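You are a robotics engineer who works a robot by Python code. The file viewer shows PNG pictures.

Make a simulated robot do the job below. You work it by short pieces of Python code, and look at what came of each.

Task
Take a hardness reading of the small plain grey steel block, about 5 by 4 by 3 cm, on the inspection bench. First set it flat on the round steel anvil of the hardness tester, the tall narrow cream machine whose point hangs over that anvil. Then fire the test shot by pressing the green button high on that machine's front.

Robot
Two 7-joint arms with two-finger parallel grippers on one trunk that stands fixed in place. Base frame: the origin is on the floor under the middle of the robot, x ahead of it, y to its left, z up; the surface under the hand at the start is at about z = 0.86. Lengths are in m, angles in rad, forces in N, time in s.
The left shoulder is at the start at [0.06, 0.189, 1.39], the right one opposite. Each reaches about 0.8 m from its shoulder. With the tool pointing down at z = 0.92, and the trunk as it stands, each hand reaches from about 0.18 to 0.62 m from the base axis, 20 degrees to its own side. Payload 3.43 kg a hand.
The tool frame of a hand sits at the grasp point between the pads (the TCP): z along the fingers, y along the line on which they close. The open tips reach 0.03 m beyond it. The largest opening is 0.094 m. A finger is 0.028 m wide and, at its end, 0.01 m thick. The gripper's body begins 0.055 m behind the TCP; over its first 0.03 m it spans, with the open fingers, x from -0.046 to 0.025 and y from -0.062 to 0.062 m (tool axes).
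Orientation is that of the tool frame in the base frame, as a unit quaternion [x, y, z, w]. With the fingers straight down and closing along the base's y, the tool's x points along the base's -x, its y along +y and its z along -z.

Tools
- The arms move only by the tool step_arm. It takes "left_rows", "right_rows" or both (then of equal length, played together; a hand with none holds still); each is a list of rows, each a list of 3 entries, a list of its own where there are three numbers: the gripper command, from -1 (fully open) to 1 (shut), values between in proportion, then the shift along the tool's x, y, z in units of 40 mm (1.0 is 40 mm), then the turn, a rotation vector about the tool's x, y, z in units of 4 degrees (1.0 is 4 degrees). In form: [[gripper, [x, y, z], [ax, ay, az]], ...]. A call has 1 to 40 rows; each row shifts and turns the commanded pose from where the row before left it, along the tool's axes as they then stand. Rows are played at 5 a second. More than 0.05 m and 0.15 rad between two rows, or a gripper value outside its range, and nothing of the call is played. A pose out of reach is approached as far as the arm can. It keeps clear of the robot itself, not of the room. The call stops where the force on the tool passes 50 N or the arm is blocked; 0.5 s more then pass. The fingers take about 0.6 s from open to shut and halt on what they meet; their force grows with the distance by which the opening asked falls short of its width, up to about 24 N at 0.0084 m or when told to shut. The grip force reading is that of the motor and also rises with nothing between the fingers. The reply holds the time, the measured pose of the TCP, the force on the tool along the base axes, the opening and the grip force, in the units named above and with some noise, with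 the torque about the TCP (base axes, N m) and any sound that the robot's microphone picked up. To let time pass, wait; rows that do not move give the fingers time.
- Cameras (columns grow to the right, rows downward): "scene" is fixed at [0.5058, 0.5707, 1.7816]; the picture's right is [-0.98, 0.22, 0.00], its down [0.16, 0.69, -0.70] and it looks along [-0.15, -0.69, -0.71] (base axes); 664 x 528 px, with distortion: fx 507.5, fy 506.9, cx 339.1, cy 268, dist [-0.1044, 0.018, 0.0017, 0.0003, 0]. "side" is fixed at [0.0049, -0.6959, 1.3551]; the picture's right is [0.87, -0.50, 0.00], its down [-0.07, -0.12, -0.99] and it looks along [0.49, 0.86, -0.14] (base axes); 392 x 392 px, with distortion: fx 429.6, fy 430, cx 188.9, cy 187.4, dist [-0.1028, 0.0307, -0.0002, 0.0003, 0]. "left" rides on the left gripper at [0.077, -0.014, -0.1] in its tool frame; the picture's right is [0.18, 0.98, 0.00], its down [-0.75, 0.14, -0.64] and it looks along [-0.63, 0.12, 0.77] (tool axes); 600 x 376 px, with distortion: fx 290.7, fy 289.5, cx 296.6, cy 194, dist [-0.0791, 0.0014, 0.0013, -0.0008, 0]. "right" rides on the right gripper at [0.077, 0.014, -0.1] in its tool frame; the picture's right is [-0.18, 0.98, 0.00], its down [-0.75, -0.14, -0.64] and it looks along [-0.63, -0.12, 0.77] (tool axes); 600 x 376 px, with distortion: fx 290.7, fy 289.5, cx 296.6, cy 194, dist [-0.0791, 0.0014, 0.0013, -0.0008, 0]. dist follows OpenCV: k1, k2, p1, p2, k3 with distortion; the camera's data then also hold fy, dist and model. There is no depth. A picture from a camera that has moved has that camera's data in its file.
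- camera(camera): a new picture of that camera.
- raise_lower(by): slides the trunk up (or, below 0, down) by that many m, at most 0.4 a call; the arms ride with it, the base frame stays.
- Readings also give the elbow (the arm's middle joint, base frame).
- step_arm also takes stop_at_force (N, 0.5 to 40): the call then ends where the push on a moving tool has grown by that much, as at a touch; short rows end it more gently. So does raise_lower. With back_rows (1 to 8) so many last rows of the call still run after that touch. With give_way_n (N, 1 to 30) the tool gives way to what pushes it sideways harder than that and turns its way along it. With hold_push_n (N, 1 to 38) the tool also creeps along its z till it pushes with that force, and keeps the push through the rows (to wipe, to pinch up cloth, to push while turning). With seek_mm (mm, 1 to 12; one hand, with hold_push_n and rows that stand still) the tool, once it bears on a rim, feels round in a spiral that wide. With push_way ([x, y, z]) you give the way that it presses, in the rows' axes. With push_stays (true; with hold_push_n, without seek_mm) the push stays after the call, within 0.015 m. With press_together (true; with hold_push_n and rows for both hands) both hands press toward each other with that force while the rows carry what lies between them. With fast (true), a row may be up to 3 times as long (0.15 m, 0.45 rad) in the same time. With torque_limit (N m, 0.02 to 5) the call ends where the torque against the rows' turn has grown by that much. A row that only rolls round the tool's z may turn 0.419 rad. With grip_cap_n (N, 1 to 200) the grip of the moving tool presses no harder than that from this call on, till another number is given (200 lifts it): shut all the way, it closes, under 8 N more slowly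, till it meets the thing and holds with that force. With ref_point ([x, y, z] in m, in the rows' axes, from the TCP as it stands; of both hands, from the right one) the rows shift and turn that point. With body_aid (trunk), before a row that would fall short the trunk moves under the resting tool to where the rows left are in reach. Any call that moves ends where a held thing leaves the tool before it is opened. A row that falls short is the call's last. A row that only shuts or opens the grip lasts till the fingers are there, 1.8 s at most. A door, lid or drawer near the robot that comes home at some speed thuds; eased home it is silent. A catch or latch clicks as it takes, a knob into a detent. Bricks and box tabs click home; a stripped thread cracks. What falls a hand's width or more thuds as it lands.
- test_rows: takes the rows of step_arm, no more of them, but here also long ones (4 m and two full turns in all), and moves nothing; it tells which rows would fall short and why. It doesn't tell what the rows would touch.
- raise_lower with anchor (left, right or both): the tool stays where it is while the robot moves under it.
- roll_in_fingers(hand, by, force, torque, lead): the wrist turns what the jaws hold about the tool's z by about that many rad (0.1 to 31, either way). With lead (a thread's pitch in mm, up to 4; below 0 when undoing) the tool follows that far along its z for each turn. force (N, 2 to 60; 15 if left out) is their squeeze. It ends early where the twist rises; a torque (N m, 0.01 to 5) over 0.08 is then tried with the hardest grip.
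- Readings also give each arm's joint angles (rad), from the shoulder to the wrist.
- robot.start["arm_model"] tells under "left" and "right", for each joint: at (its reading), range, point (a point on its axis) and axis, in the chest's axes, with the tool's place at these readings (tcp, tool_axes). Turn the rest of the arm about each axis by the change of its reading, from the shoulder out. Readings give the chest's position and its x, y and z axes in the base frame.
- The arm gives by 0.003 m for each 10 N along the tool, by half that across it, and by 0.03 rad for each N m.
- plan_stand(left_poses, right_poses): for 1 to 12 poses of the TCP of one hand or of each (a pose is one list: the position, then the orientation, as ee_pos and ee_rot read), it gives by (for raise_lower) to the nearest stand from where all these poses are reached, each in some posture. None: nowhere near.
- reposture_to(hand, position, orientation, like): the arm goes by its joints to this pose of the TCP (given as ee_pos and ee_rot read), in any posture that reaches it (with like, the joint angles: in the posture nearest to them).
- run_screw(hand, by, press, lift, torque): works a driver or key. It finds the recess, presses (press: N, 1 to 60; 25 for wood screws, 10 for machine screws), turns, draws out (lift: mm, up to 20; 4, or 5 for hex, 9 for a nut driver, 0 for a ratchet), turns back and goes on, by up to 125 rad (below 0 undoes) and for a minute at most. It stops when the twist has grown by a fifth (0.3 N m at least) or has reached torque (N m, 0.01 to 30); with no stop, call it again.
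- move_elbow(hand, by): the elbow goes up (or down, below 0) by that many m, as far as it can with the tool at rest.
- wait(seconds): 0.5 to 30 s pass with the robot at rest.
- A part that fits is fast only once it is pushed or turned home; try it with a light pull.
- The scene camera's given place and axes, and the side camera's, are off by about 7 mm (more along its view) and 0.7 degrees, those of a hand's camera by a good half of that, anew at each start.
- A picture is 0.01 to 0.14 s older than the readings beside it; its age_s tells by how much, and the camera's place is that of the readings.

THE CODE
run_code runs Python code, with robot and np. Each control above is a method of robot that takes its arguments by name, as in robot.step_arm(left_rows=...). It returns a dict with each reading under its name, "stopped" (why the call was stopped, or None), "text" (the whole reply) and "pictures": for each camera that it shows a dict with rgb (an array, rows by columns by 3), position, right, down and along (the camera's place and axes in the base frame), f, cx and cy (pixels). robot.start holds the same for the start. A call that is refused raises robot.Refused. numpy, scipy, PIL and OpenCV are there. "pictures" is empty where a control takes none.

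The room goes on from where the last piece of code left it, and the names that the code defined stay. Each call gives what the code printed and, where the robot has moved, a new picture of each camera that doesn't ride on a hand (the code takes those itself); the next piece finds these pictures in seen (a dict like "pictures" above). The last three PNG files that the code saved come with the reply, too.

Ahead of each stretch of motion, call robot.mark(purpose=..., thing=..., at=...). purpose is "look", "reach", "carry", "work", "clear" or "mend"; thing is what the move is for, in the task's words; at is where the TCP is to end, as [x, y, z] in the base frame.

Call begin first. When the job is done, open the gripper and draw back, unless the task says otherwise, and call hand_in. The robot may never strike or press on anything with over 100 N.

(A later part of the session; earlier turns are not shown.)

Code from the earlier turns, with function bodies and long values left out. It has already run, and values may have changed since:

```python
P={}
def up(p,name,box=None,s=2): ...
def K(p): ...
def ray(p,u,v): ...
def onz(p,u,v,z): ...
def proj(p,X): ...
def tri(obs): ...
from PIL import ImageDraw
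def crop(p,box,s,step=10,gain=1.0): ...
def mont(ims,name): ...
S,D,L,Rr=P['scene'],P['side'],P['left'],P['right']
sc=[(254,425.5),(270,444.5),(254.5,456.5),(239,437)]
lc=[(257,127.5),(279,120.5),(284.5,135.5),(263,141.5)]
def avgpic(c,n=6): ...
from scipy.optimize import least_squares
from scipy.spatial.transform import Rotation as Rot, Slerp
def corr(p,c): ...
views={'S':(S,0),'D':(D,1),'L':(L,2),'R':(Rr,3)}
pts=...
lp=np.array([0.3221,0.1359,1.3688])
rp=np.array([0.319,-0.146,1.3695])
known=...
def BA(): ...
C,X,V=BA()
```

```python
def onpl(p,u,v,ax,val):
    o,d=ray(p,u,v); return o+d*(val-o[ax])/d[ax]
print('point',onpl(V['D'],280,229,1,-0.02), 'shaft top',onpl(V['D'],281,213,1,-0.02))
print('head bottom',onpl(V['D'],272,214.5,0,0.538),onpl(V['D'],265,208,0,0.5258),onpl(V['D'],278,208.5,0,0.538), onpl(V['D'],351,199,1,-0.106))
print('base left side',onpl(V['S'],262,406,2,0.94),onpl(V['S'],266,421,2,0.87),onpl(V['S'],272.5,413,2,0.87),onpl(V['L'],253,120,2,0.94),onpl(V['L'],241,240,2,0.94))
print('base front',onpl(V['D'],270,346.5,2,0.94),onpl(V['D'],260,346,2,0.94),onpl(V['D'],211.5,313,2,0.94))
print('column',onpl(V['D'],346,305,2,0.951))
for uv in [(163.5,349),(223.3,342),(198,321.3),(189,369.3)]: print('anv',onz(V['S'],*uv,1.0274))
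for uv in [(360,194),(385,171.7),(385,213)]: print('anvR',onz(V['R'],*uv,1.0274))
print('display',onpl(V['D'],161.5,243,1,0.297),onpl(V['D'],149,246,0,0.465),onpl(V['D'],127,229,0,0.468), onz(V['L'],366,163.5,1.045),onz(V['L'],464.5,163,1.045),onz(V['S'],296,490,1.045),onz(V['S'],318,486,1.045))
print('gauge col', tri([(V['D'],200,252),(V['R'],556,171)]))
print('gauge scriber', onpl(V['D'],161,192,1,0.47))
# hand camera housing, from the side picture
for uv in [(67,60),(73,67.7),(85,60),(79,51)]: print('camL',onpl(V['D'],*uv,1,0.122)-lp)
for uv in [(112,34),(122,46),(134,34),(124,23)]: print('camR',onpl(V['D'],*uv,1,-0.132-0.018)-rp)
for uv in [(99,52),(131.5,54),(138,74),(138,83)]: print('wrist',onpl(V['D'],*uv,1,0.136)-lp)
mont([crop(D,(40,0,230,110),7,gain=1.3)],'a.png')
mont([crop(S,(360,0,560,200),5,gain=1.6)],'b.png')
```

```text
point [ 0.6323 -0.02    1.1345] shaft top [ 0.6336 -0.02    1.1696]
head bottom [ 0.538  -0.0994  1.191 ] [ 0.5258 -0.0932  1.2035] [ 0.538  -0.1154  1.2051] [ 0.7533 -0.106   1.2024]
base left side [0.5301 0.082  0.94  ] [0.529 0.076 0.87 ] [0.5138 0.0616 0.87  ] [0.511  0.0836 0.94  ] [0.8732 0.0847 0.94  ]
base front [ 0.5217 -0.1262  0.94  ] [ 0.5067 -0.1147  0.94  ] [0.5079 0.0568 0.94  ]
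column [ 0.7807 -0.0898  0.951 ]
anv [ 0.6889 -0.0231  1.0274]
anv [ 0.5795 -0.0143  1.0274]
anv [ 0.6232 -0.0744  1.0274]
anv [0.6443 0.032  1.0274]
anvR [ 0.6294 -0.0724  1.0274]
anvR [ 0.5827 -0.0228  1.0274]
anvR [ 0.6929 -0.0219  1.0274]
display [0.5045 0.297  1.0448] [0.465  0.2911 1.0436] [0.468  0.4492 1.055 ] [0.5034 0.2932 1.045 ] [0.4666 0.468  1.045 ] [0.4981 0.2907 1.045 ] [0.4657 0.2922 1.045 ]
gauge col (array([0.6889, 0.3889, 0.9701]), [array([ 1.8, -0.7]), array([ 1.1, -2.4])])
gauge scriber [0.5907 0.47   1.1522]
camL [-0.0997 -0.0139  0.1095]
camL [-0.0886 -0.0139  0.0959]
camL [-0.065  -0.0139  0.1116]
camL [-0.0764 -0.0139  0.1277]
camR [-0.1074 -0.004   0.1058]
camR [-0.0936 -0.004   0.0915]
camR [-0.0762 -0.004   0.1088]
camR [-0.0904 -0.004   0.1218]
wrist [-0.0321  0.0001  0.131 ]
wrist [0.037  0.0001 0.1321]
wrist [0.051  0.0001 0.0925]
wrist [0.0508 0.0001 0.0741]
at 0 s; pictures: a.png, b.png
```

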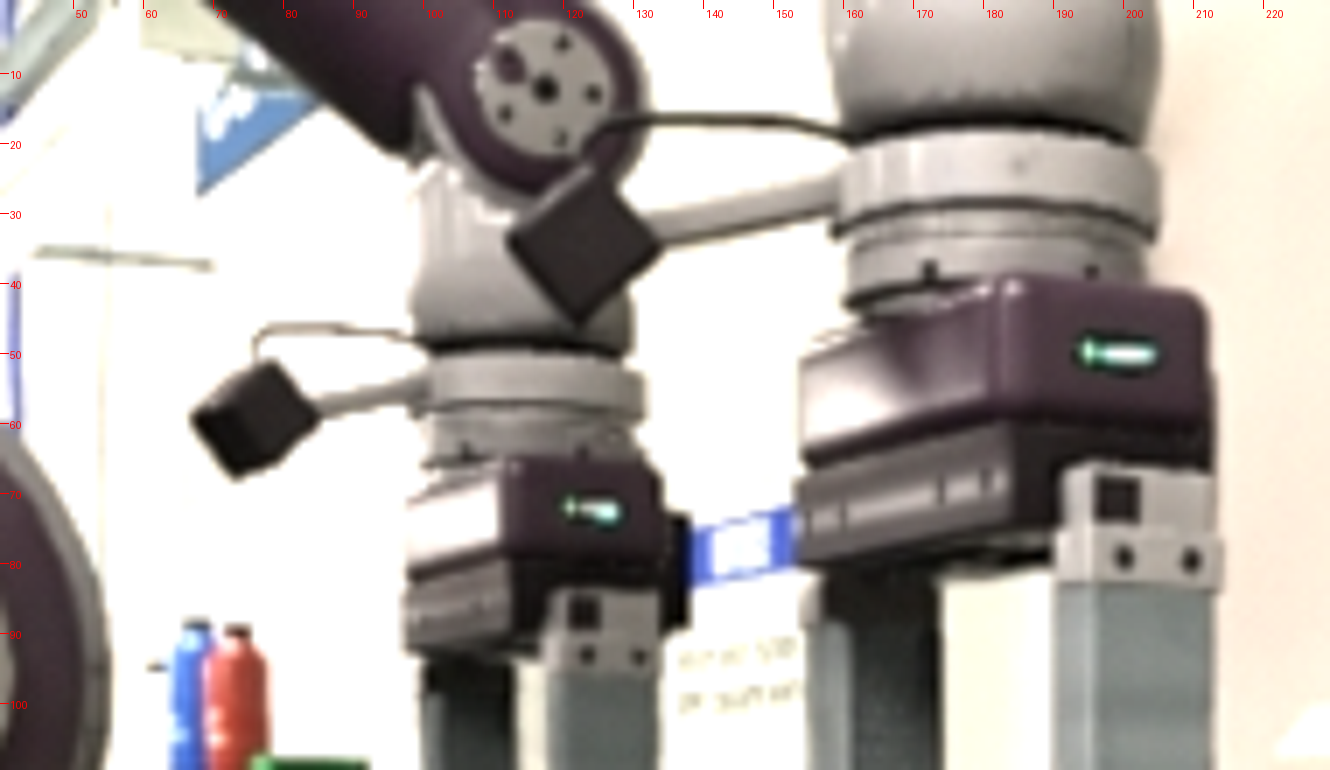

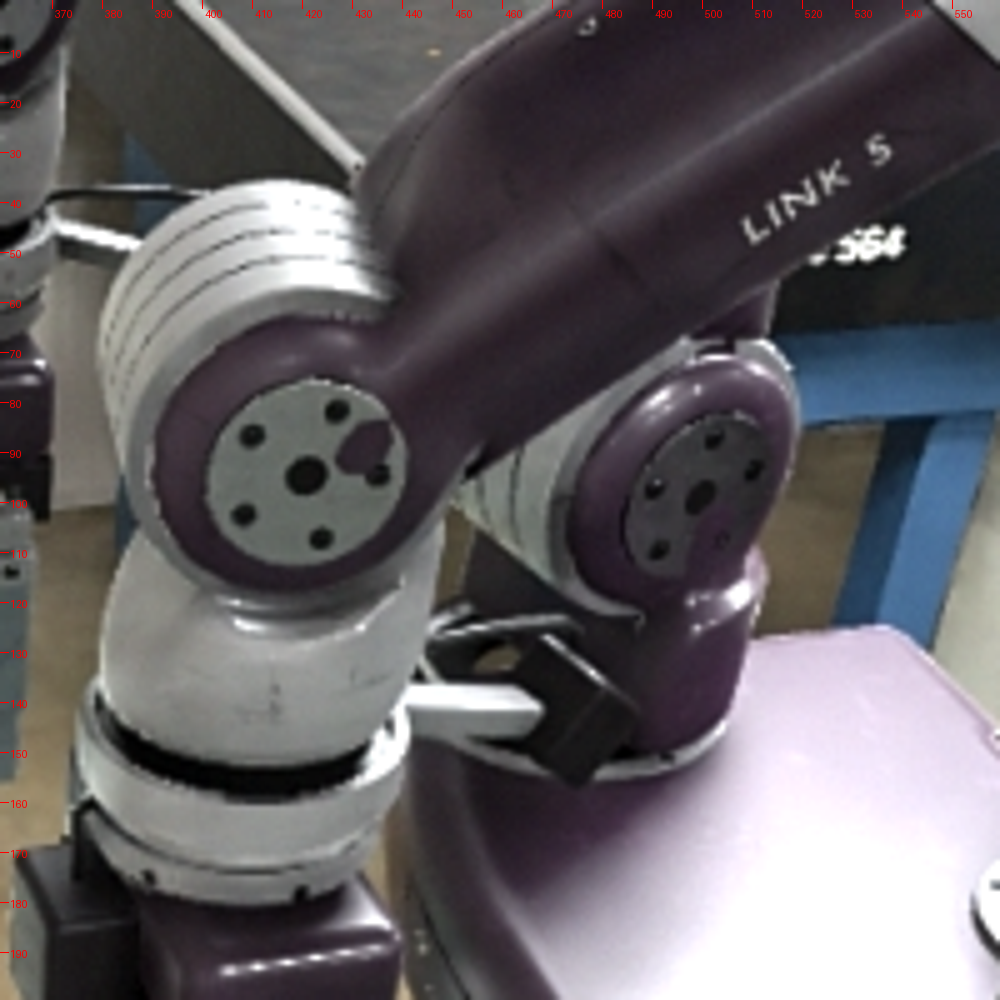

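```python
AM=robot.start['arm_model']['left']
W0=np.array(AM['point'][5])+[0.0012,-0.0004,1.3895]; ax6=np.array(AM['axis'][5])
def ray_line(p,uv,P0,a):
    o,d=ray(p,*uv); s=np.linalg.lstsq(np.stack([a,-d],1),o-P0,rcond=None)[0]; return s[0],np.linalg.norm(P0+a*s[0]-o-d*s[1])
print('J6 caps',ray_line(V['S'],(420.7,94.4),W0,ax6),ray_line(V['D'],(117.5,12),W0,ax6))
def Rtool(az,th):
    az,th=np.radians([az,th]); z=np.array([np.cos(az)*np.cos(th),np.sin(az)*np.cos(th),-np.sin(th)])
    y=np.array([-np.sin(az),np.cos(az),0]); return np.stack([np.cross(y,z),y,z],1)
def boxpts(lo,hi,n=5):
    g=np.stack(np.meshgrid(*[np.linspace(a,b,n) for a,b in zip(lo,hi)]),-1).reshape(-1,3); return g
def cyl(c,a,r,t0,t1,n=5,m=24):
    a=np.array(a,float); u=np.cross(a,[.3,.5,.81]);u/=np.linalg.norm(u);v=np.cross(a,u)
    return np.array([np.array(c)+a*t+r*(u*np.cos(f)+v*np.sin(f)) for t in np.linspace(t0,t1,n) for f in np.linspace(0,2*np.pi,m,endpoint=False)])
def handpts(gap):
    g=gap/2
    return {'fing':np.vstack([boxpts([-.012,s*g,.005],[.012,s*(g+.01),.03],3) for s in(1,-1)]+[boxpts([-.014,s*g,-.055],[.014,s*(g+.015),.005],4) for s in(1,-1)]),
    'body':boxpts([-.025,-.05,-.103],[.025,.05,-.058]),'motor':boxpts([-.046,-.02,-.1],[-.02,.02,-.06]),
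    'neck':np.vstack([cyl([0,0,0],[0,0,-1],.035,.115,.135,3),cyl([0,0,0],[0,0,-1],.032,.135,.205,10)]),
    'cam':np.array([[x,y,z] for x,z in[(.102,-.11),(.088,-.093),(.066,-.11),(.08,-.128)] for y in(-.034,-.014,.006)])}
# overlay on the start pictures
def overlay(p,Ps,box,s,gain=1.3):
    im=crop(p,box,s,gain=gain); d=ImageDraw.Draw(im)
    for u,v in proj(p,Ps):
        x,y=(u-box[0]+.5)*s,(v-box[1]+.5)*s; d.ellipse([x-1.5,y-1.5,x+1.5,y+1.5],fill='cyan')
    return im
H=np.vstack(list(handpts(.094).values()))@Rtool(0,90).T+lp
H=np.vstack([H,cyl(W0,ax6,.03,-.04,.04,2)])
mont([overlay(V['S'],H,(350,20,500,300),4),overlay(V['D'],H,(55,0,150,145),7)],'a.png')
```

```text
J6 caps (np.float64(0.03914589636220223), np.float64(0.002034408983874371)) (np.float64(-0.028817542599525296), np.float64(0.0025658597497636047))
at 0 s; pictures: a.png
```

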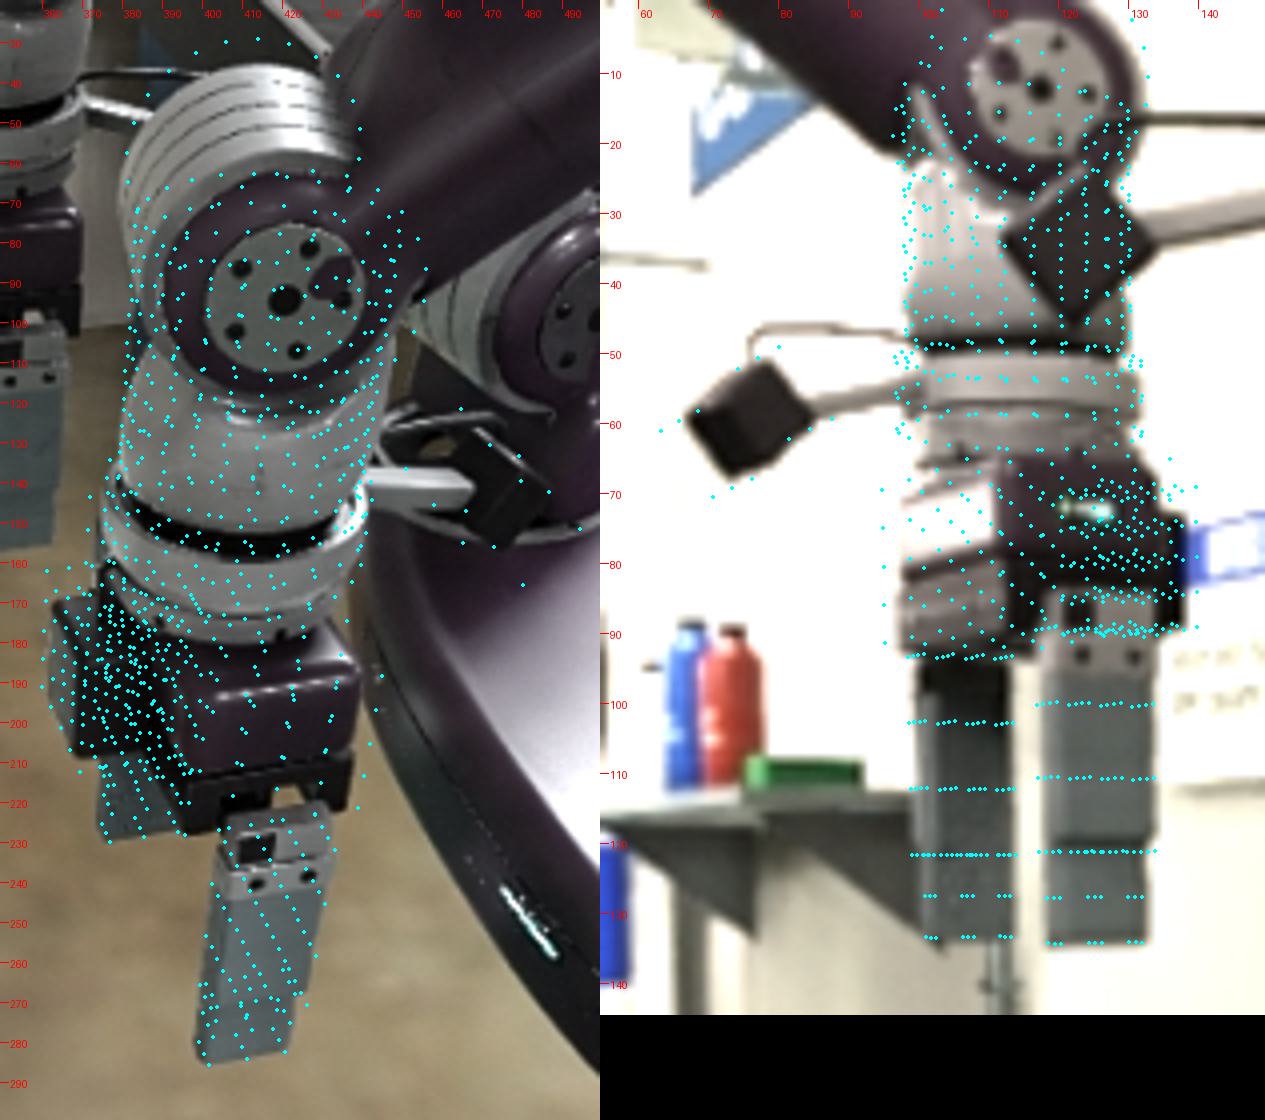

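```python
q0=np.array(AM['at']); QR=np.array(AM['range']); JP=np.array(AM['point']); JA=np.array(AM['axis']); JA/=np.linalg.norm(JA,axis=1)[:,None]
def fk(q,cz):
    R=np.eye(3);t=np.array([0.001,-0.0004,cz]);Pj=[];Aj=[]
    for i in range(7):
        Pj.append(R@JP[i]+t);Aj.append(R@JA[i])
        Ri=Rot.from_rotvec(JA[i]*(q[i]-q0[i])).as_matrix()
        t=t+R@(JP[i]-Ri@JP[i]);R=R@Ri
    return R@np.array(AM['tcp'])+t,R@np.array(AM['tool_axes']).T,np.array(Pj),np.array(Aj)
def ik(p,R,cz,qi):
    def f(q):
        a,b,_,_=fk(q,cz); return np.r_[(a-p)*100,Rot.from_matrix(b@R.T).as_rotvec()*20,(q-qi)*0.05]
    s=least_squares(f,np.clip(qi,QR[:,0]+.021,QR[:,1]-.021),bounds=(QR[:,0]+.02,QR[:,1]-.02)); return s.x,np.linalg.norm(s.fun[:6])
def dbox(Ps,lo,hi,ch=0):
    lo,hi=np.array(lo),np.array(hi); q=np.abs(Ps-(lo+hi)/2)-(hi-lo)/2
    d=np.linalg.norm(np.maximum(q,0),axis=1)+np.minimum(q.max(1),0)
    if ch:
        for i,j in((0,1),(0,2),(1,2)): d=np.maximum(d,(q[:,i]+q[:,j]+ch)/2**.5)
    return d
def dcyl(Ps,c,r,z0,z1):
    a=np.linalg.norm(Ps[:,:2]-c,axis=1)-r;b=np.maximum(z0-Ps[:,2],Ps[:,2]-z1)
    return np.hypot(np.maximum(a,0),np.maximum(b,0))+np.minimum(np.maximum(a,b),0)
ANV=np.array([0.634,-0.020,1.0274])
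OB={'bench':lambda Q:dbox(Q,[.324,-1.5,.82],[1.1,.85,.86]),
'base':lambda Q:dbox(Q,[.51,-.125,.8],[.95,.083,.951],.015),
'head':lambda Q:dbox(Q,[.5255,-.113,1.19],[.78,.072,1.408],.013),
'anvil':lambda Q:dcyl(Q,ANV[:2],.055,1.007,1.0274),
'point':lambda Q:dcyl(Q,ANV[:2],.011,1.136,1.2),
'disp':lambda Q:dbox(Q,[.463,.289,.9],[.506,.47,1.052]),
'plate':lambda Q:dbox(Q,[.467,.283,.8],[.9,.72,.927])}
def clear(p,R,gap,q=None,cz=None,lim=.04):
    Hh={k:v@R.T+p for k,v in handpts(gap).items()}
    if q is not None:
        _,_,Pj,Aj=fk(q,cz)
        Hh['wrist']=np.vstack([cyl(Pj[5],Aj[5],.031,-.028,.028,3),cyl(Pj[5],Aj[5],.022,-.036,.036,2)])
        Hh['fore']=np.vstack([cyl(Pj[5],Aj[4],.037,0.0,.1,5),cyl(Pj[5],Aj[4],.045,0.1,.28,6)])
    out={}
    for o,f in OB.items():
        for k,v in Hh.items():
            d=f(v).min()
            if d<lim: out[k+'-'+o]=round(d*1000)
    return out
B=np.mean([X[f'b{i}'] for i in range(4)],0)
la=(X['b0']-X['b1']+X['b3']-X['b2']); sa=(X['b3']-X['b0']+X['b2']-X['b1'])
print(B,np.degrees(np.arctan2(la[1],la[0])),np.degrees(np.arctan2(sa[1],sa[0]))-90,np.linalg.norm(la)/2,np.linalg.norm(sa)/2)
def adir(az): return np.array([np.cos(np.radians(az)),np.sin(np.radians(az)),0])
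for cz in (1.3895,1.25,1.15):
  print('chest',cz)
  for th in (46,50,54,58):
    t=np.radians(th);h=.03*np.sin(t)+.012*np.cos(t)+.004
    az=-60;p=np.r_[B[:2],.86+h]-.012*adir(az);R=Rtool(az,th);q,e=ik(p,R,cz,q0)
    print(' pick',th,q.round(2),round(e,2),clear(p,R,.05,q,cz))
  for az in (0,-60,-80):
    for th in (38,42,46):
      t=np.radians(th);h=.03*np.sin(t)+.012*np.cos(t)+.004
      p=ANV+[0,0,h]-.015*adir(az);R=Rtool(az,th);q2,e=ik(p,R,cz,q)
      print(' place',az,th,q2.round(2),round(e,2),clear(p,R,.05,q2,cz))
```

```text
[0.5562 0.1216 0.8891] -61.91868067610683 -61.6941402464634 0.050995986503001876 0.03640435625826175
chest 1.3895
 pick 46 [ 0.16  1.82 -0.06  1.05 -1.57 -0.71  0.49] 0.0 {'fing-bench': 4, 'cam-bench': 40, 'fing-base': 6, 'neck-disp': 8, 'cam-disp': 24, 'wrist-disp': -1, 'fore-disp': -3, 'cam-plate': 18}
 pick 50 [ 0.14  1.79 -0.06  1.08 -1.61 -0.64  0.54] 0.0 {'fing-bench': 4, 'fing-base': 7, 'neck-disp': 17, 'cam-disp': 25, 'wrist-disp': 12, 'fore-disp': 6, 'cam-plate': 19}
 pick 54 [ 0.11  1.77 -0.07  1.1  -1.66 -0.57  0.61] 0.0 {'fing-bench': 4, 'fing-base': 8, 'neck-disp': 25, 'cam-disp': 27, 'wrist-disp': 22, 'fore-disp': 18, 'cam-plate': 21}
 pick 58 [ 0.09  1.75 -0.08  1.12 -1.74 -0.51  0.7 ] 0.0 {'fing-bench': 4, 'fing-base': 9, 'body-base': 39, 'neck-disp': 35, 'cam-disp': 29, 'wrist-disp': 30, 'fore-disp': 31, 'cam-plate': 24}
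 place 0 38 [-0.48  1.42 -0.14  1.49  0.71 -0.6  -0.3 ] 0.0 {'motor-head': 33, 'neck-head': 20, 'wrist-head': 33, 'fore-head': 33, 'fing-anvil': 4, 'motor-point': 23}
 place 0 42 [-0.47  1.41 -0.16  1.48  0.78 -0.5  -0.38] 0.0 {'motor-head': 29, 'neck-head': 10, 'wrist-head': 22, 'fore-head': 24, 'fing-anvil': 4, 'body-point': 35, 'motor-point': 18}
 place 0 46 [-0.46  1.4  -0.17  1.47  0.89 -0.41 -0.5 ] 0.0 {'body-head': 37, 'motor-head': 25, 'neck-head': -1, 'wrist-head': 10, 'fore-head': 15, 'fing-anvil': 4, 'body-point': 31, 'motor-point': 13}
 place -60 38 [-0.11  1.5  -0.13  1.24 -1.43 -0.69  0.7 ] 0.0 {'motor-head': 33, 'neck-head': 20, 'wrist-head': 30, 'fore-head': 26, 'fing-anvil': 4, 'motor-point': 23}
 place -60 42 [-0.13  1.48 -0.15  1.25 -1.53 -0.63  0.8 ] 0.0 {'motor-head': 29, 'neck-head': 10, 'wrist-head': 20, 'fore-head': 16, 'fing-anvil': 4, 'body-point': 35, 'motor-point': 18}
 place -60 46 [-0.14  1.47 -0.16  1.24 -1.65 -0.58  0.93] 0.0 {'body-head': 37, 'motor-head': 25, 'neck-head': -1, 'wrist-head': 9, 'fore-head': 7, 'fing-anvil': 4, 'body-point': 31, 'motor-point': 13}
 place -80 38 [-0.06  1.75 -0.24  0.77 -1.99 -1.    1.07] 0.0 {'motor-head': 33, 'neck-head': 27, 'fing-anvil': 4, 'motor-point': 23}
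 place -80 42 [-0.08  1.72 -0.24  0.8  -2.06 -0.96  1.12] 0.0 {'motor-head': 29, 'neck-head': 18, 'wrist-head': 32, 'fore-head': 34, 'fing-anvil': 4, 'body-point': 35, 'motor-point': 18}
 place -80 46 [-0.1   1.69 -0.24  0.82 -2.14 -0.92  1.19] 0.0 {'body-head': 37, 'motor-head': 25, 'neck-head': 8, 'wrist-head': 21, 'fore-head': 26, 'fing-anvil': 4, 'body-point': 31, 'motor-point': 13}
chest 1.25
 pick 46 [ 0.16  1.32  0.03  1.52 -1.51 -0.71  0.41] 0.0 {'fing-bench': 4, 'cam-bench': 40, 'fing-base': 6, 'neck-disp': 8, 'cam-disp': 24, 'wrist-disp': -3, 'fore-disp': -3, 'cam-plate': 18}
 pick 50 [ 0.14  1.3   0.01  1.53 -1.56 -0.64  0.47] 0.0 {'fing-bench': 4, 'fing-base': 7, 'neck-disp': 17, 'cam-disp': 25, 'wrist-disp': 10, 'fore-disp': 6, 'cam-plate': 19}
 pick 54 [ 0.11  1.29 -0.01  1.55 -1.63 -0.57  0.56] 0.0 {'fing-bench': 4, 'fing-base': 8, 'neck-disp': 25, 'cam-disp': 27, 'wrist-disp': 23, 'fore-disp': 18, 'cam-plate': 21}
 pick 58 [ 0.09  1.28 -0.04  1.55 -1.72 -0.51  0.68] 0.0 {'fing-bench': 4, 'fing-base': 9, 'body-base': 39, 'neck-disp': 35, 'cam-disp': 29, 'wrist-disp': 31, 'fore-disp': 31, 'cam-plate': 24}
 place 0 38 [-0.48  1.05 -0.16  1.73  0.89 -0.49 -0.52] 0.0 {'motor-head': 33, 'neck-head': 20, 'wrist-head': 30, 'fore-head': 35, 'fing-anvil': 4, 'motor-point': 23}
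 place 0 42 [-0.47  1.05 -0.18  1.7   1.05 -0.4  -0.69] 0.0 {'motor-head': 29, 'neck-head': 10, 'wrist-head': 19, 'fore-head': 27, 'fing-anvil': 4, 'body-point': 35, 'motor-point': 18}
 place 0 46 [-0.46  0.79  0.33  1.35 -1.71  0.32  2.06] 0.0 {'body-head': 37, 'motor-head': 25, 'neck-head': -1, 'wrist-head': 7, 'fore-head': 18, 'fing-anvil': 4, 'body-point': 31, 'motor-point': 13}
 place -60 38 [-0.11  1.13 -0.15  1.5  -1.58 -0.69  0.9 ] 0.0 {'motor-head': 33, 'neck-head': 20, 'wrist-head': 27, 'fore-head': 26, 'fing-anvil': 4, 'motor-point': 23}
 place -60 42 [-0.13  1.12 -0.16  1.48 -1.72 -0.64  1.03] 0.0 {'motor-head': 29, 'neck-head': 10, 'wrist-head': 16, 'fore-head': 16, 'fing-anvil': 4, 'body-point': 35, 'motor-point': 18}
 place -60 46 [-0.14  1.12 -0.18  1.46 -1.87 -0.61  1.19] 0.0 {'body-head': 37, 'motor-head': 25, 'neck-head': -1, 'wrist-head': 5, 'fore-head': 7, 'fing-anvil': 4, 'body-point': 31, 'motor-point': 13}
 place -80 38 [-0.06  1.33 -0.22  1.14 -2.01 -1.01  1.1 ] 0.0 {'motor-head': 33, 'neck-head': 27, 'fing-anvil': 4, 'motor-point': 23}
 place -80 42 [-0.08  1.31 -0.22  1.13 -2.1  -0.98  1.18] 0.0 {'motor-head': 29, 'neck-head': 18, 'wrist-head': 32, 'fore-head': 35, 'fing-anvil': 4, 'body-point': 35, 'motor-point': 18}
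 place -80 46 [-0.1   1.3  -0.23  1.12 -2.19 -0.96  1.26] 0.0 {'body-head': 37, 'motor-head': 25, 'neck-head': 8, 'wrist-head': 21, 'fore-head': 26, 'fing-anvil': 4, 'body-point': 31, 'motor-point': 13}
chest 1.15
 pick 46 [ 0.16  1.04  0.01  1.71 -1.63 -0.71  0.56] 0.0 {'fing-bench': 4, 'cam-bench': 40, 'fing-base': 6, 'neck-disp': 8, 'cam-disp': 24, 'wrist-disp': 0, 'fore-disp': -3, 'cam-plate': 18}
 pick 50 [ 0.14  1.03 -0.01  1.72 -1.7  -0.64  0.66] 0.0 {'fing-bench': 4, 'fing-base': 7, 'neck-disp': 17, 'cam-disp': 25, 'wrist-disp': 12, 'fore-disp': 6, 'cam-plate': 19}
 pick 54 [ 0.11  1.02 -0.04  1.72 -1.8  -0.59  0.77] 0.0 {'fing-bench': 4, 'fing-base': 8, 'neck-disp': 25, 'cam-disp': 27, 'wrist-disp': 18, 'fore-disp': 18, 'cam-plate': 21}
 pick 58 [ 0.09  1.02 -0.05  1.71 -1.93 -0.54  0.91] 0.0 {'fing-bench': 4, 'fing-base': 9, 'body-base': 39, 'neck-disp': 35, 'cam-disp': 29, 'wrist-disp': 27, 'fore-disp': 31, 'cam-plate': 24}
 place 0 38 [-0.48  0.76 -0.03  1.68 -1.83  0.39  2.17] 0.0 {'motor-head': 33, 'neck-head': 20, 'wrist-head': 27, 'fore-head': 39, 'fing-anvil': 4, 'motor-point': 23}
 place 0 42 [-0.47  0.81 -0.14  1.68 -1.54  0.35  1.87] 0.0 {'motor-head': 29, 'neck-head': 10, 'wrist-head': 17, 'fore-head': 30, 'fing-anvil': 4, 'body-point': 35, 'motor-point': 18}
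 place 0 46 [-0.46  0.83 -0.18  1.65 -1.19  0.34  1.52] 0.0 {'body-head': 37, 'motor-head': 25, 'neck-head': -1, 'wrist-head': 7, 'fore-head': 21, 'fing-anvil': 4, 'body-point': 31, 'motor-point': 13}
 place -60 38 [-0.11  0.94 -0.19  1.54 -1.81 -0.71  1.19] 0.0 {'motor-head': 33, 'neck-head': 20, 'wrist-head': 23, 'fore-head': 25, 'fing-anvil': 4, 'motor-point': 23}
 place -60 42 [-0.13  0.94 -0.2   1.5  -1.96 -0.69  1.35] 0.0 {'motor-head': 29, 'neck-head': 10, 'wrist-head': 13, 'fore-head': 16, 'fing-anvil': 4, 'body-point': 35, 'motor-point': 18}
 place -60 46 [-0.14  0.95 -0.22  1.46 -2.12 -0.69  1.5 ] 0.0 {'body-head': 37, 'motor-head': 25, 'neck-head': -1, 'wrist-head': 3, 'fore-head': 8, 'fing-anvil': 4, 'body-point': 31, 'motor-point': 13}
 place -80 38 [-0.06  1.15 -0.24  1.17 -2.1  -1.09  1.28] 0.0 {'motor-head': 33, 'neck-head': 27, 'fing-anvil': 4, 'motor-point': 23}
 place -80 42 [-0.08  1.14 -0.25  1.15 -2.19 -1.08  1.36] 0.0 {'motor-head': 29, 'neck-head': 18, 'wrist-head': 31, 'fore-head': 36, 'fing-anvil': 4, 'body-point': 35, 'motor-point': 18}
 place -80 46 [-0.1   1.14 -0.25  1.12 -2.28 -1.08  1.44] 0.0 {'body-head': 37, 'motor-head': 25, 'neck-head': 8, 'wrist-head': 21, 'fore-head': 26, 'fing-anvil': 4, 'body-point': 31, 'motor-point': 13}
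at 0 s; pictures: none, as the robot has not moved
```

```python
from scipy.interpolate import CubicSpline, PchipInterpolator
def state(n=4):
    rs=[robot.camera(camera='side') for _ in range(n)]
    if 'left_ee_pos' not in rs[0]: print(rs[0].keys()); return None
    ps=np.array([r['left_ee_pos'] for r in rs])
    return ps.mean(0),Rot.from_quat([r['left_ee_rot'] for r in rs]).mean().as_matrix(),np.array(rs[-1]['left_joint angles']),rs[-1]['chest position'][2],ps.std(0)
st=state(); print(st)
def gcmd(gap): return float(np.clip(1-2*gap/0.094,-1,1))
def torows(p0,R0,poses):
    rows=[];p,R=p0,R0
    for p1,R1,g in poses:
        rows.append([float(g),(R.T@(p1-p)/.04).tolist(),(Rot.from_matrix(R.T@R1).as_rotvec()/np.radians(4)).tolist()]);p,R=p1,R1
    return rows
def ease(n,a=0.25):
    t=(np.arange(n)+.5)/n; v=np.minimum(1,np.minimum(t,1-t)/a); v=np.sin(v*np.pi/2); return np.cumsum(v)/v.sum()
def bez(ctrl,s):
    c=np.array(ctrl,float)
    while len(c)>1: c=c[:-1]*(1-s)+c[1:]*s
    return c[0]
def check(poses,q,cz,lim=.03,gap=None):
    for i,(p,R,g) in enumerate(poses):
        q,e=ik(p,R,cz,q); print(i,p.round(3),q.round(2),round(e,2),clear(p,R,gap or (1-g)*.047,q,cz,lim))
    return q
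AZ,TH=-61,52
pre=np.r_[B[:2],0.952]-0.022*adir(AZ)
p0,R0=(st[0],st[1]) if st else (lp,Rtool(0,90))
sl=Slerp([0,1],Rot.from_matrix([R0,Rtool(AZ,TH)]))
poses1=[(bez([p0,[0.50,0.15,1.13],pre+[-.005,0,.09],pre],s),sl(min(1,s*1.2)).as_matrix(),gcmd(.094+(.052-.094)*min(1,s*1.6))) for s in np.clip(ease(22),0,1)]
q=check(poses1,q0,1.3895)
rows=torows(p0,R0,poses1)
print(max(np.linalg.norm(r[1]) for r in rows)*.04,max(np.linalg.norm(r[2]) for r in rows)*.0698)
BT=X['button']
more=[(np.r_[B[:2],.895]-.012*adir(AZ),Rtool(AZ,TH),0),(np.array([.57,.13,1.07]),Rtool(-70,46),0),(np.array([.62,.08,1.07]),Rtool(-80,43),0),(np.array([.631,0,1.065]),Rtool(-80,43),0),(np.array([.631,0,1.06]),Rtool(-80,48),0),(np.array([.61,.09,1.1]),Rtool(-75,43),0),(np.array([.48,.07,1.18]),Rtool(-40,35),0),(BT-[.07,0,0],Rtool(-15,20),0),(BT-[.025,0,0],Rtool(-15,20),0)]
print(robot.test_rows(left_rows=torows(p0,R0,poses1+more))['text'])
```

```text
dict_keys(['stopped', 'text', 'taken', 'pictures'])
None
0 [0.326 0.136 1.363] [-0.19  0.02 -0.03  2.25  0.    0.9   0.18] 0.0 {}
1 [0.338 0.137 1.347] [-0.18  0.06 -0.01  2.24  0.01  0.82  0.13] 0.0 {}
2 [0.356 0.138 1.323] [-0.15  0.13  0.03  2.23  0.04  0.71  0.04] 0.0 {}
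3 [0.378 0.14  1.293] [-0.12  0.21  0.07  2.2   0.08  0.58 -0.08] 0.0 {}
4 [0.4   0.141 1.261] [-0.1   0.3   0.12  2.15  0.16  0.46 -0.25] 0.0 {}
5 [0.422 0.142 1.23 ] [-0.07  0.39  0.17  2.09  0.3   0.36 -0.48] 0.0 {}
6 [0.441 0.143 1.201] [-0.04  0.44  0.27  1.98  0.51  0.29 -0.77] 0.0 {}
7 [0.458 0.143 1.174] [-0.02  0.46  0.43  1.83  0.73  0.27 -1.08] 0.0 {}
8 [0.473 0.144 1.15 ] [ 0.    0.46  0.61  1.66  0.91  0.28 -1.34] 0.0 {}
9 [0.487 0.144 1.126] [ 0.02  0.48  0.74  1.5   1.04  0.31 -1.55] 0.0 {}
10 [0.499 0.144 1.105] [ 0.04  0.52  0.85  1.35  1.13  0.35 -1.73] 0.0 {}
11 [0.509 0.143 1.084] [ 0.06  0.58  0.92  1.22  1.2   0.39 -1.87] 0.0 {}
12 [0.518 0.143 1.065] [ 0.08  0.65  0.96  1.1   1.24  0.44 -2.  ] 0.0 {}
13 [0.525 0.143 1.047] [ 0.1   0.73  0.98  0.99  1.27  0.49 -2.11] 0.0 {}
14 [0.531 0.142 1.03 ] [ 0.12  0.82  0.98  0.9   1.29  0.54 -2.2 ] 0.0 {}
15 [0.536 0.142 1.013] [ 0.13  0.91  0.97  0.81  1.29  0.59 -2.28] 0.0 {'cam-disp': 20}
16 [0.54  0.141 0.998] [ 0.15  1.01  0.94  0.72  1.29  0.64 -2.35] 0.0 {'cam-disp': 15}
17 [0.542 0.141 0.983] [ 0.15  1.08  0.91  0.68  1.29  0.64 -2.35] 0.0 {'cam-disp': 15}
18 [0.544 0.141 0.97 ] [ 0.15  1.14  0.88  0.65  1.29  0.64 -2.35] 0.0 {'fing-base': 24, 'cam-disp': 16}
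19 [0.545 0.141 0.96 ] [ 0.15  1.19  0.85  0.62  1.28  0.64 -2.34] 0.0 {'fing-base': 17, 'cam-disp': 16}
20 [0.545 0.141 0.954] [ 0.15  1.22  0.84  0.61  1.28  0.64 -2.34] 0.0 {'fing-base': 16, 'cam-disp': 16}
21 [0.546 0.141 0.952] [ 0.15  1.23  0.83  0.6   1.28  0.65 -2.34] 0.0 {'fing-base': 16, 'cam-disp': 16}
0.039056985324385965 0.08234350328993742
left hand would fall short: row 25, 30, 31 (row 25: joint 6 at its end (1 is at the shoulder); short by 0.009 m and 0.017 rad; another posture of the arm reaches the last pose; with body_aid the robot looks for a place from which the rows are in reach)
at 0 s; pictures: scene, side
```

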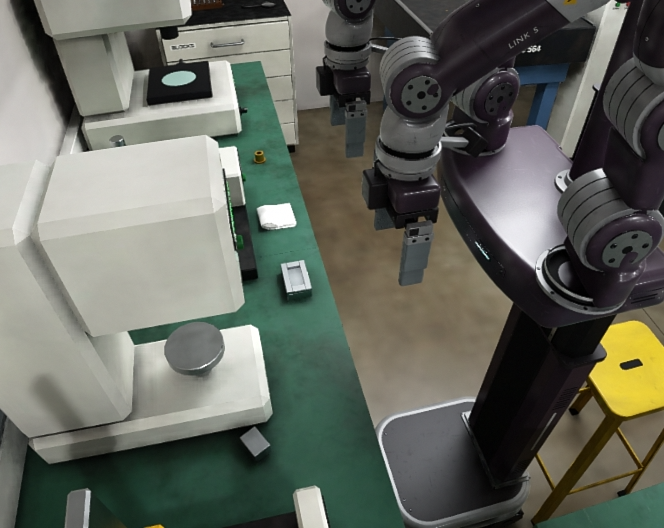

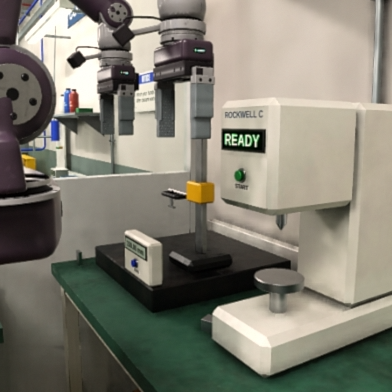

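```python
cz=1.3895
def azth(R):
    z=R[:,2]; return np.degrees(np.arctan2(z[1],z[0])),np.degrees(-np.arcsin(z[2]))
def ss(x): x=np.clip(x,0,1); return x*x*(3-2*x)
def route1(thmin,s1,n=24):
    out=[]
    fth=PchipInterpolator([0,s1,.85,1],[90,thmin,TH,TH]); faz=PchipInterpolator([0,s1*.85,.88,1],[0,-8,AZ,AZ])
    for s in np.clip(ease(n),0,1):
        out.append((bez([p0,[0.50,0.15,1.13],pre+[-.005,0,.09],pre],s),Rtool(faz(s),fth(s)),gcmd(.094+(.052-.094)*min(1,s*1.6))))
    return out
for thmin,s1 in((50,.45),(45,.45),(40,.45),(35,.45)):
    ps=route1(thmin,s1)
    print(thmin,robot.test_rows(left_rows=torows(p0,R0,ps+more))['text'])
ps=route1(40,.45); q=check(ps,q0,cz)
qpre,e=ik(pre,Rtool(AZ,TH),cz,np.array([0.14,1.65,-0.06,1.15,-1.61,-0.64,0.54]));print(qpre,e)
for s in np.linspace(0,1,11):
    qq=q0+(qpre-q0)*s; p,R,_,_=fk(qq,cz); print(p.round(3),np.round(azth(R)),clear(p,R,.06,qq,cz))
```

```text
50 left hand would fall short: row 9, 10, 11, 12, 13, 14, 15, 16, 17, 18, 19, 20, 21, 22, 23, 24, 25, 26, 27, 28, 29, 30, 31, 32 (row 9: joint 2, 5 at its end (1 is at the shoulder); short by 0.015 m and 0.035 rad; another posture of the arm reaches the last pose; with body_aid the robot looks for a place from which the rows are in reach)
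45 left hand would fall short: row 8, 9, 10, 11, 12, 13, 14, 15, 16, 17, 18, 19, 20, 21, 22, 23, 24, 25, 26, 27, 28, 29, 30, 31, 32 (row 8: joint 2, 5 at its end (1 is at the shoulder); short by 0.009 m and 0.035 rad; another posture of the arm reaches the last pose; with body_aid the robot looks for a place from which the rows are in reach)
40 left hand would fall short: row 8, 9, 10, 11, 12, 13, 14, 15, 16, 17, 18, 19, 20, 21, 22, 23, 24, 25, 26, 27, 28, 29, 30, 31, 32 (row 8: joint 2, 5 at its end (1 is at the shoulder); short by 0.024 m and 0.07 rad; another posture of the arm reaches the last pose; with body_aid the robot looks for a place from which the rows are in reach)
35 left hand would fall short: row 7, 8, 9, 10, 11, 12, 13, 14, 15, 16, 17, 18, 19, 20, 21, 22, 23, 24, 25, 26, 27, 28, 29, 30, 31, 32 (row 7: joint 2, 5 at its end (1 is at the shoulder); short by 0.006 m and 0.017 rad; another posture of the arm reaches the last pose; with body_aid the robot looks for a place from which the rows are in reach)
0 [0.326 0.136 1.364] [-0.2   0.01 -0.03  2.26 -0.01  0.89  0.2 ] 0.0 {}
1 [0.336 0.137 1.35 ] [-0.2   0.01 -0.01  2.29 -0.02  0.77  0.21] 0.0 {}
2 [0.351 0.138 1.329] [-0.19  0.03  0.04  2.32 -0.06  0.58  0.24] 0.0 {}
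3 [0.37  0.139 1.303] [-0.19  0.06  0.11  2.36 -0.16  0.33  0.33] 0.0 {}
4 [0.391 0.141 1.274] [-0.18 -0.13  0.58  2.14 -0.51  0.14  0.65] 0.0 {}
5 [0.411 0.142 1.245] [-0.17  0.11  0.44  2.28  0.29 -0.24 -0.17] 0.0 {}
6 [0.43  0.143 1.218] [-0.15  0.2   0.55  2.22  0.12 -0.48 -0.03] 0.0 {}
7 [0.447 0.143 1.192] [-0.13  0.3   0.63  2.14  0.04 -0.67 -0.  ] 0.0 {}
8 [0.462 0.144 1.168] [-0.11  0.41  0.68  2.05 -0.01 -0.81  0.  ] 0.0 {}
9 [0.476 0.144 1.146] [-0.08  0.51  0.71  1.96 -0.07 -0.89 -0.  ] 0.0 {}
10 [0.488 0.144 1.124] [-0.04  0.6   0.71  1.87 -0.17 -0.92 -0.01] 0.0 {}
11 [0.499 0.144 1.105] [ 0.01  0.69  0.69  1.79 -0.31 -0.89 -0.01] 0.0 {}
12 [0.508 0.143 1.086] [ 0.06  0.77  0.65  1.71 -0.49 -0.83  0.  ] 0.0 {}
13 [0.516 0.143 1.068] [ 0.1   0.86  0.59  1.63 -0.7  -0.76  0.05] 0.0 {}
14 [0.523 0.143 1.051] [ 0.13  0.96  0.51  1.56 -0.92 -0.69  0.13] 0.0 {}
15 [0.529 0.142 1.036] [ 0.14  1.05  0.42  1.49 -1.15 -0.64  0.24] 0.0 {}
16 [0.534 0.142 1.02 ] [ 0.15  1.15  0.34  1.43 -1.36 -0.61  0.35] 0.0 {'cam-disp': 27}
17 [0.538 0.142 1.006] [ 0.15  1.23  0.28  1.36 -1.51 -0.61  0.44] 0.0 {'cam-disp': 18}
18 [0.541 0.141 0.991] [ 0.15  1.3   0.25  1.31 -1.6  -0.61  0.48] 0.0 {'cam-disp': 16}
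19 [0.543 0.141 0.978] [ 0.15  1.35  0.23  1.26 -1.62 -0.62  0.5 ] 0.0 {'fing-base': 30, 'cam-disp': 15}
20 [0.544 0.141 0.967] [ 0.15  1.39  0.22  1.22 -1.62 -0.62  0.51] 0.0 {'fing-base': 22, 'cam-disp': 16}
21 [0.545 0.141 0.959] [ 0.15  1.43  0.21  1.2  -1.63 -0.62  0.51] 0.0 {'fing-base': 16, 'cam-disp': 16}
22 [0.545 0.141 0.954] [ 0.15  1.45  0.21  1.18 -1.63 -0.62  0.52] 0.0 {'fing-base': 16, 'cam-disp': 16}
23 [0.546 0.141 0.952] [ 0.15  1.45  0.21  1.17 -1.63 -0.62  0.52] 0.0 {'fing-base': 16, 'cam-disp': 16}
[ 0.147   1.5499 -0.0055  1.3088 -1.6006 -0.6145  0.481 ] 6.684613371247762e-05
[0.322 0.136 1.37 ] [ 0. 90.] {}
[0.387 0.157 1.349] [40. 82.] {}
[0.448 0.176 1.324] [35. 74.] {}
[0.503 0.189 1.294] [29. 68.] {}
[0.55  0.196 1.258] [21. 64.] {}
[0.587 0.198 1.215] [12. 61.] {}
[0.611 0.194 1.166] [ 1. 59.] {}
[0.619 0.185 1.113] [-12.  58.] {}
[0.611 0.172 1.058] [-27.  57.] {}
[0.587 0.157 1.003] [-44.  55.] {'cam-disp': 14}
[0.546 0.141 0.952] [-61.  52.] {'fing-base': 14, 'neck-disp': 34, 'cam-disp': 16, 'wrist-disp': 37}
at 0 s; pictures: scene, side
```

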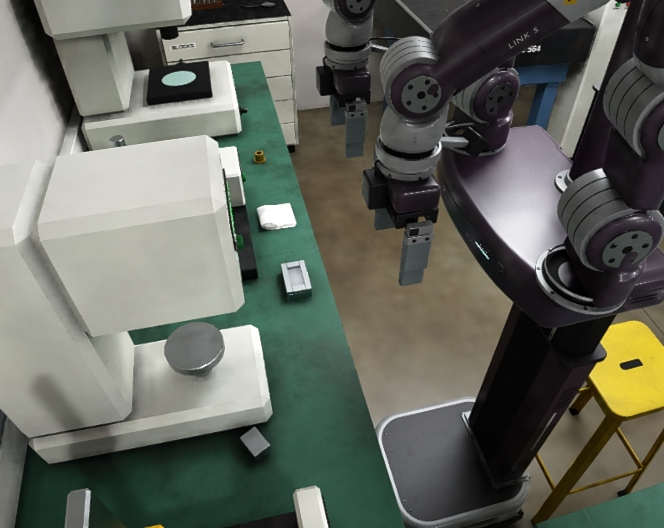

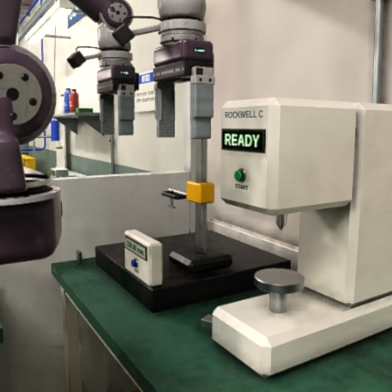

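```python
SH=np.array([0.0603,0.1885])
def route2(thmin,s1,n=24,off=0):
    out=[]
    fth=PchipInterpolator([0,s1,.88,1],[90,thmin,TH,TH])
    for s in np.clip(ease(n),0,1):
        p=bez([p0,[0.50,0.15,1.13],pre+[-.005,0,.09],pre],s)
        azp=np.degrees(np.arctan2(p[1]-SH[1],p[0]-SH[0]))+off
        w=ss((s-s1*.9)/(.9-s1*.9))
        R=Rtool(azp*(1-w)+AZ*w,fth(s))@Rot.from_rotvec([0,0,np.radians(-11.4+off)*(1-ss(s/s1))]).as_matrix()
        out.append((p,R,gcmd(.094+(.052-.094)*min(1,s*1.6))))
    return out
for thmin,s1 in((52,.5),(45,.5),(40,.5)):
  for off in (-1,0,1):
    ps=route2(thmin,s1,off=off)
    print(thmin,off,robot.test_rows(left_rows=torows(p0,R0,ps+more))['text'][:230])
psj=[]
for s in ease(24):
    p,R,_,_=fk(q0+(qpre-q0)*s,cz); psj.append((p,R,0))
print('joint line',robot.test_rows(left_rows=torows(p0,R0,psj+more))['text'])
print(torows(p0,R0,ps)[:3])
```

```text
52 -1 left hand would fall short: row 27, 32, 33 (row 27: joint 6 at its end (1 is at the shoulder); short by 0.009 m and 0.017 rad; another posture of the arm reaches the last pose; with body_aid the robot looks for a place from which 
52 0 every row is in reach
52 1 left hand would fall short: row 12, 13, 14, 15, 16, 17, 18, 19, 20, 21, 22, 23, 24, 25, 26, 27, 28, 29, 30 (row 12: joint 3, 5 at its end (1 is at the shoulder); short by 0.023 m and 0.052 rad; another posture of the arm reaches t
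45 -1 every row is in reach
45 0 every row is in reach
45 1 every row is in reach
40 -1 every row is in reach
40 0 every row is in reach
40 1 every row is in reach
joint line every row is in reach
[[-0.9905080179663939, [-0.08812412146313174, 0.006943839059909973, 0.11840244137223954], [0.051541148343800296, -0.28431528786674165, -0.0597286160254894]], [-0.9626789347549234, [-0.24643127801385567, 0.019681541186690594, 0.34634388826735923], [0.14320360799618556, -0.8217930557781784, -0.11994009209621788]], [-0.9184092563967163, [-0.3456676015131649, 0.03111497969481183, 0.553957678268952], [0.20359476607513977, -1.268712809871573, -0.11758524308600118]]]
at 0 s; pictures: scene, side
```

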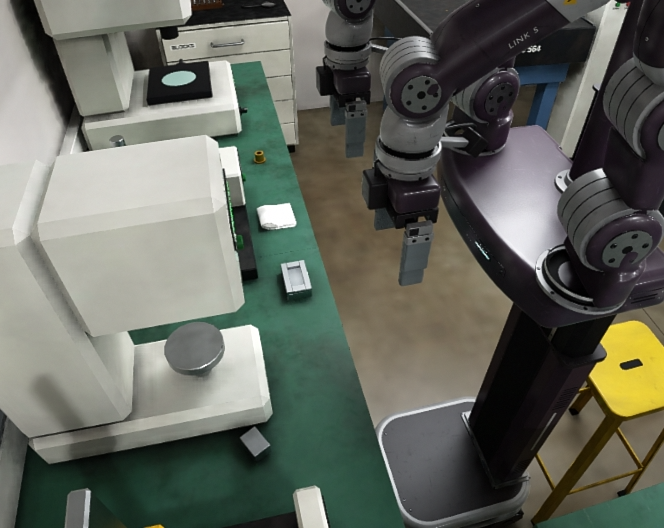

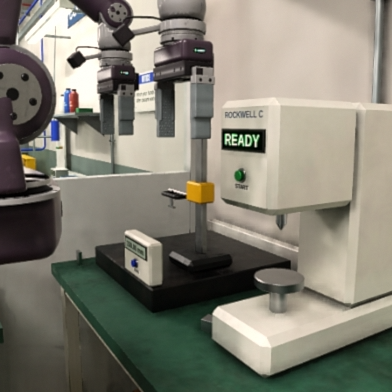

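```python
pre=np.r_[B[:2],0.955]-0.022*adir(AZ)+[-0.003,0,0]
ps=route2(44,.5,n=26)
rows=torows(p0,R0,ps)
print(max(np.linalg.norm(r[1]) for r in rows)*.04,max(np.linalg.norm(r[2]) for r in rows)*.0698)
mins=[min(list(clear(p,R,(1-g)*.047,lim=.2).values())+[200]) for p,R,g in ps]; print(mins)
t=robot.test_rows(left_rows=torows(p0,R0,ps+more))['text']; print(t)
def rep(r):
    global last,cp,cR,cq,cz
    last=r; cp=np.array(r['left_ee_pos']); cR=Rot.from_quat(r['left_ee_rot']).as_matrix(); cq=np.array(r['left_joint angles']); cz=r['chest position'][2]
    print('\n'.join(l for l in r['text'].split('\n') if not l.startswith('right') and not l.startswith('chest axes'))); print('stopped',r['stopped'],'az,th',np.round(azth(cR),1),'roll',np.degrees(cR[2,1]).round(1))
if 'every row' in t and min(mins)>=12:
    robot.mark(purpose='reach',thing='small plain grey steel block',at=[0.550,0.132,0.895])
    r=robot.step_arm(left_rows=rows); rep(r); print(pre)
    L1=robot.camera(camera='left')['pictures']['left']; up(L1,'a.png')
```

```text
0.03292505061456425 0.15215107761187446
[162, 156, 148, 138, 122, 102, 84, 70, 60, 60, 65, 71, 69, 72, 76, 80, 71, 53, 32, 20, 16, 16, 16, 16, 16, 16]
every row is in reach
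Traceback (most recent call last):
  File "code12", line 14, in <module>
    r=robot.step_arm(left_rows=rows); rep(r); print(pre)
Refused: row 17 steps farther than a row can; nothing moved
at 0 s; pictures: scene, side
```

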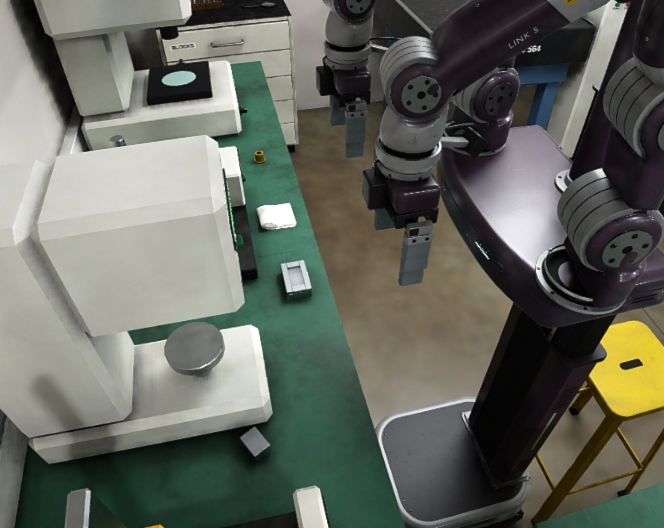

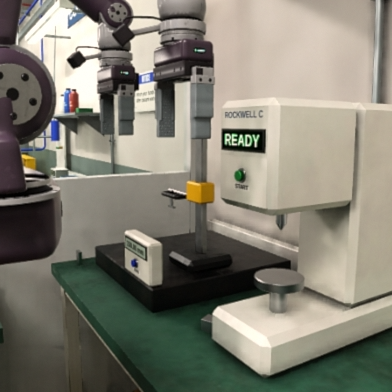

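```python
ps=route2(44,.5,n=29)
rows=torows(p0,R0,ps)
print(max(np.linalg.norm(r[1]) for r in rows)*.04,max(np.linalg.norm(r[2]) for r in rows)*.0698)
t=robot.test_rows(left_rows=torows(p0,R0,ps+more))['text']; print(t)
if 'every row' in t:
    robot.mark(purpose='reach',thing='small plain grey steel block',at=[0.550,0.132,0.895])
    r=robot.step_arm(left_rows=rows); rep(r); print(pre)
    L1=robot.camera(camera='left')['pictures']['left']; up(L1,'a.png')
```

```text
0.029349707871204497 0.13676767786761798
every row is in reach
time_s: 6.7
left_ee_pos: [0.5427, 0.1405, 0.9558]
left_ee_rot: [0.479, 0.815, -0.164, 0.28]
left_contact_force: [0.3, -0.2, 0.5]
left_ft_torque: [0.02, 0.0, -0.03]
left_finger_gap: 0.0529
left_gripper_force: 0.1
left_joint angles: [0.147, 1.442, 0.171, 1.248, -1.585, -0.611, 0.464]
left_elbow: [0.3729, 0.2363, 1.3686]
left joints allow a turn about the tool's z of: [4.014, -2.443]
trunk travel left (down, up): [-0.962, 0.028]
chest position: [0.0025, 0.0013, 1.3899]
stopped None az,th [-60.8  52.1] roll 0.1
[0.5426 0.1408 0.955 ]
at 7 s; pictures: scene, side, a.png
```

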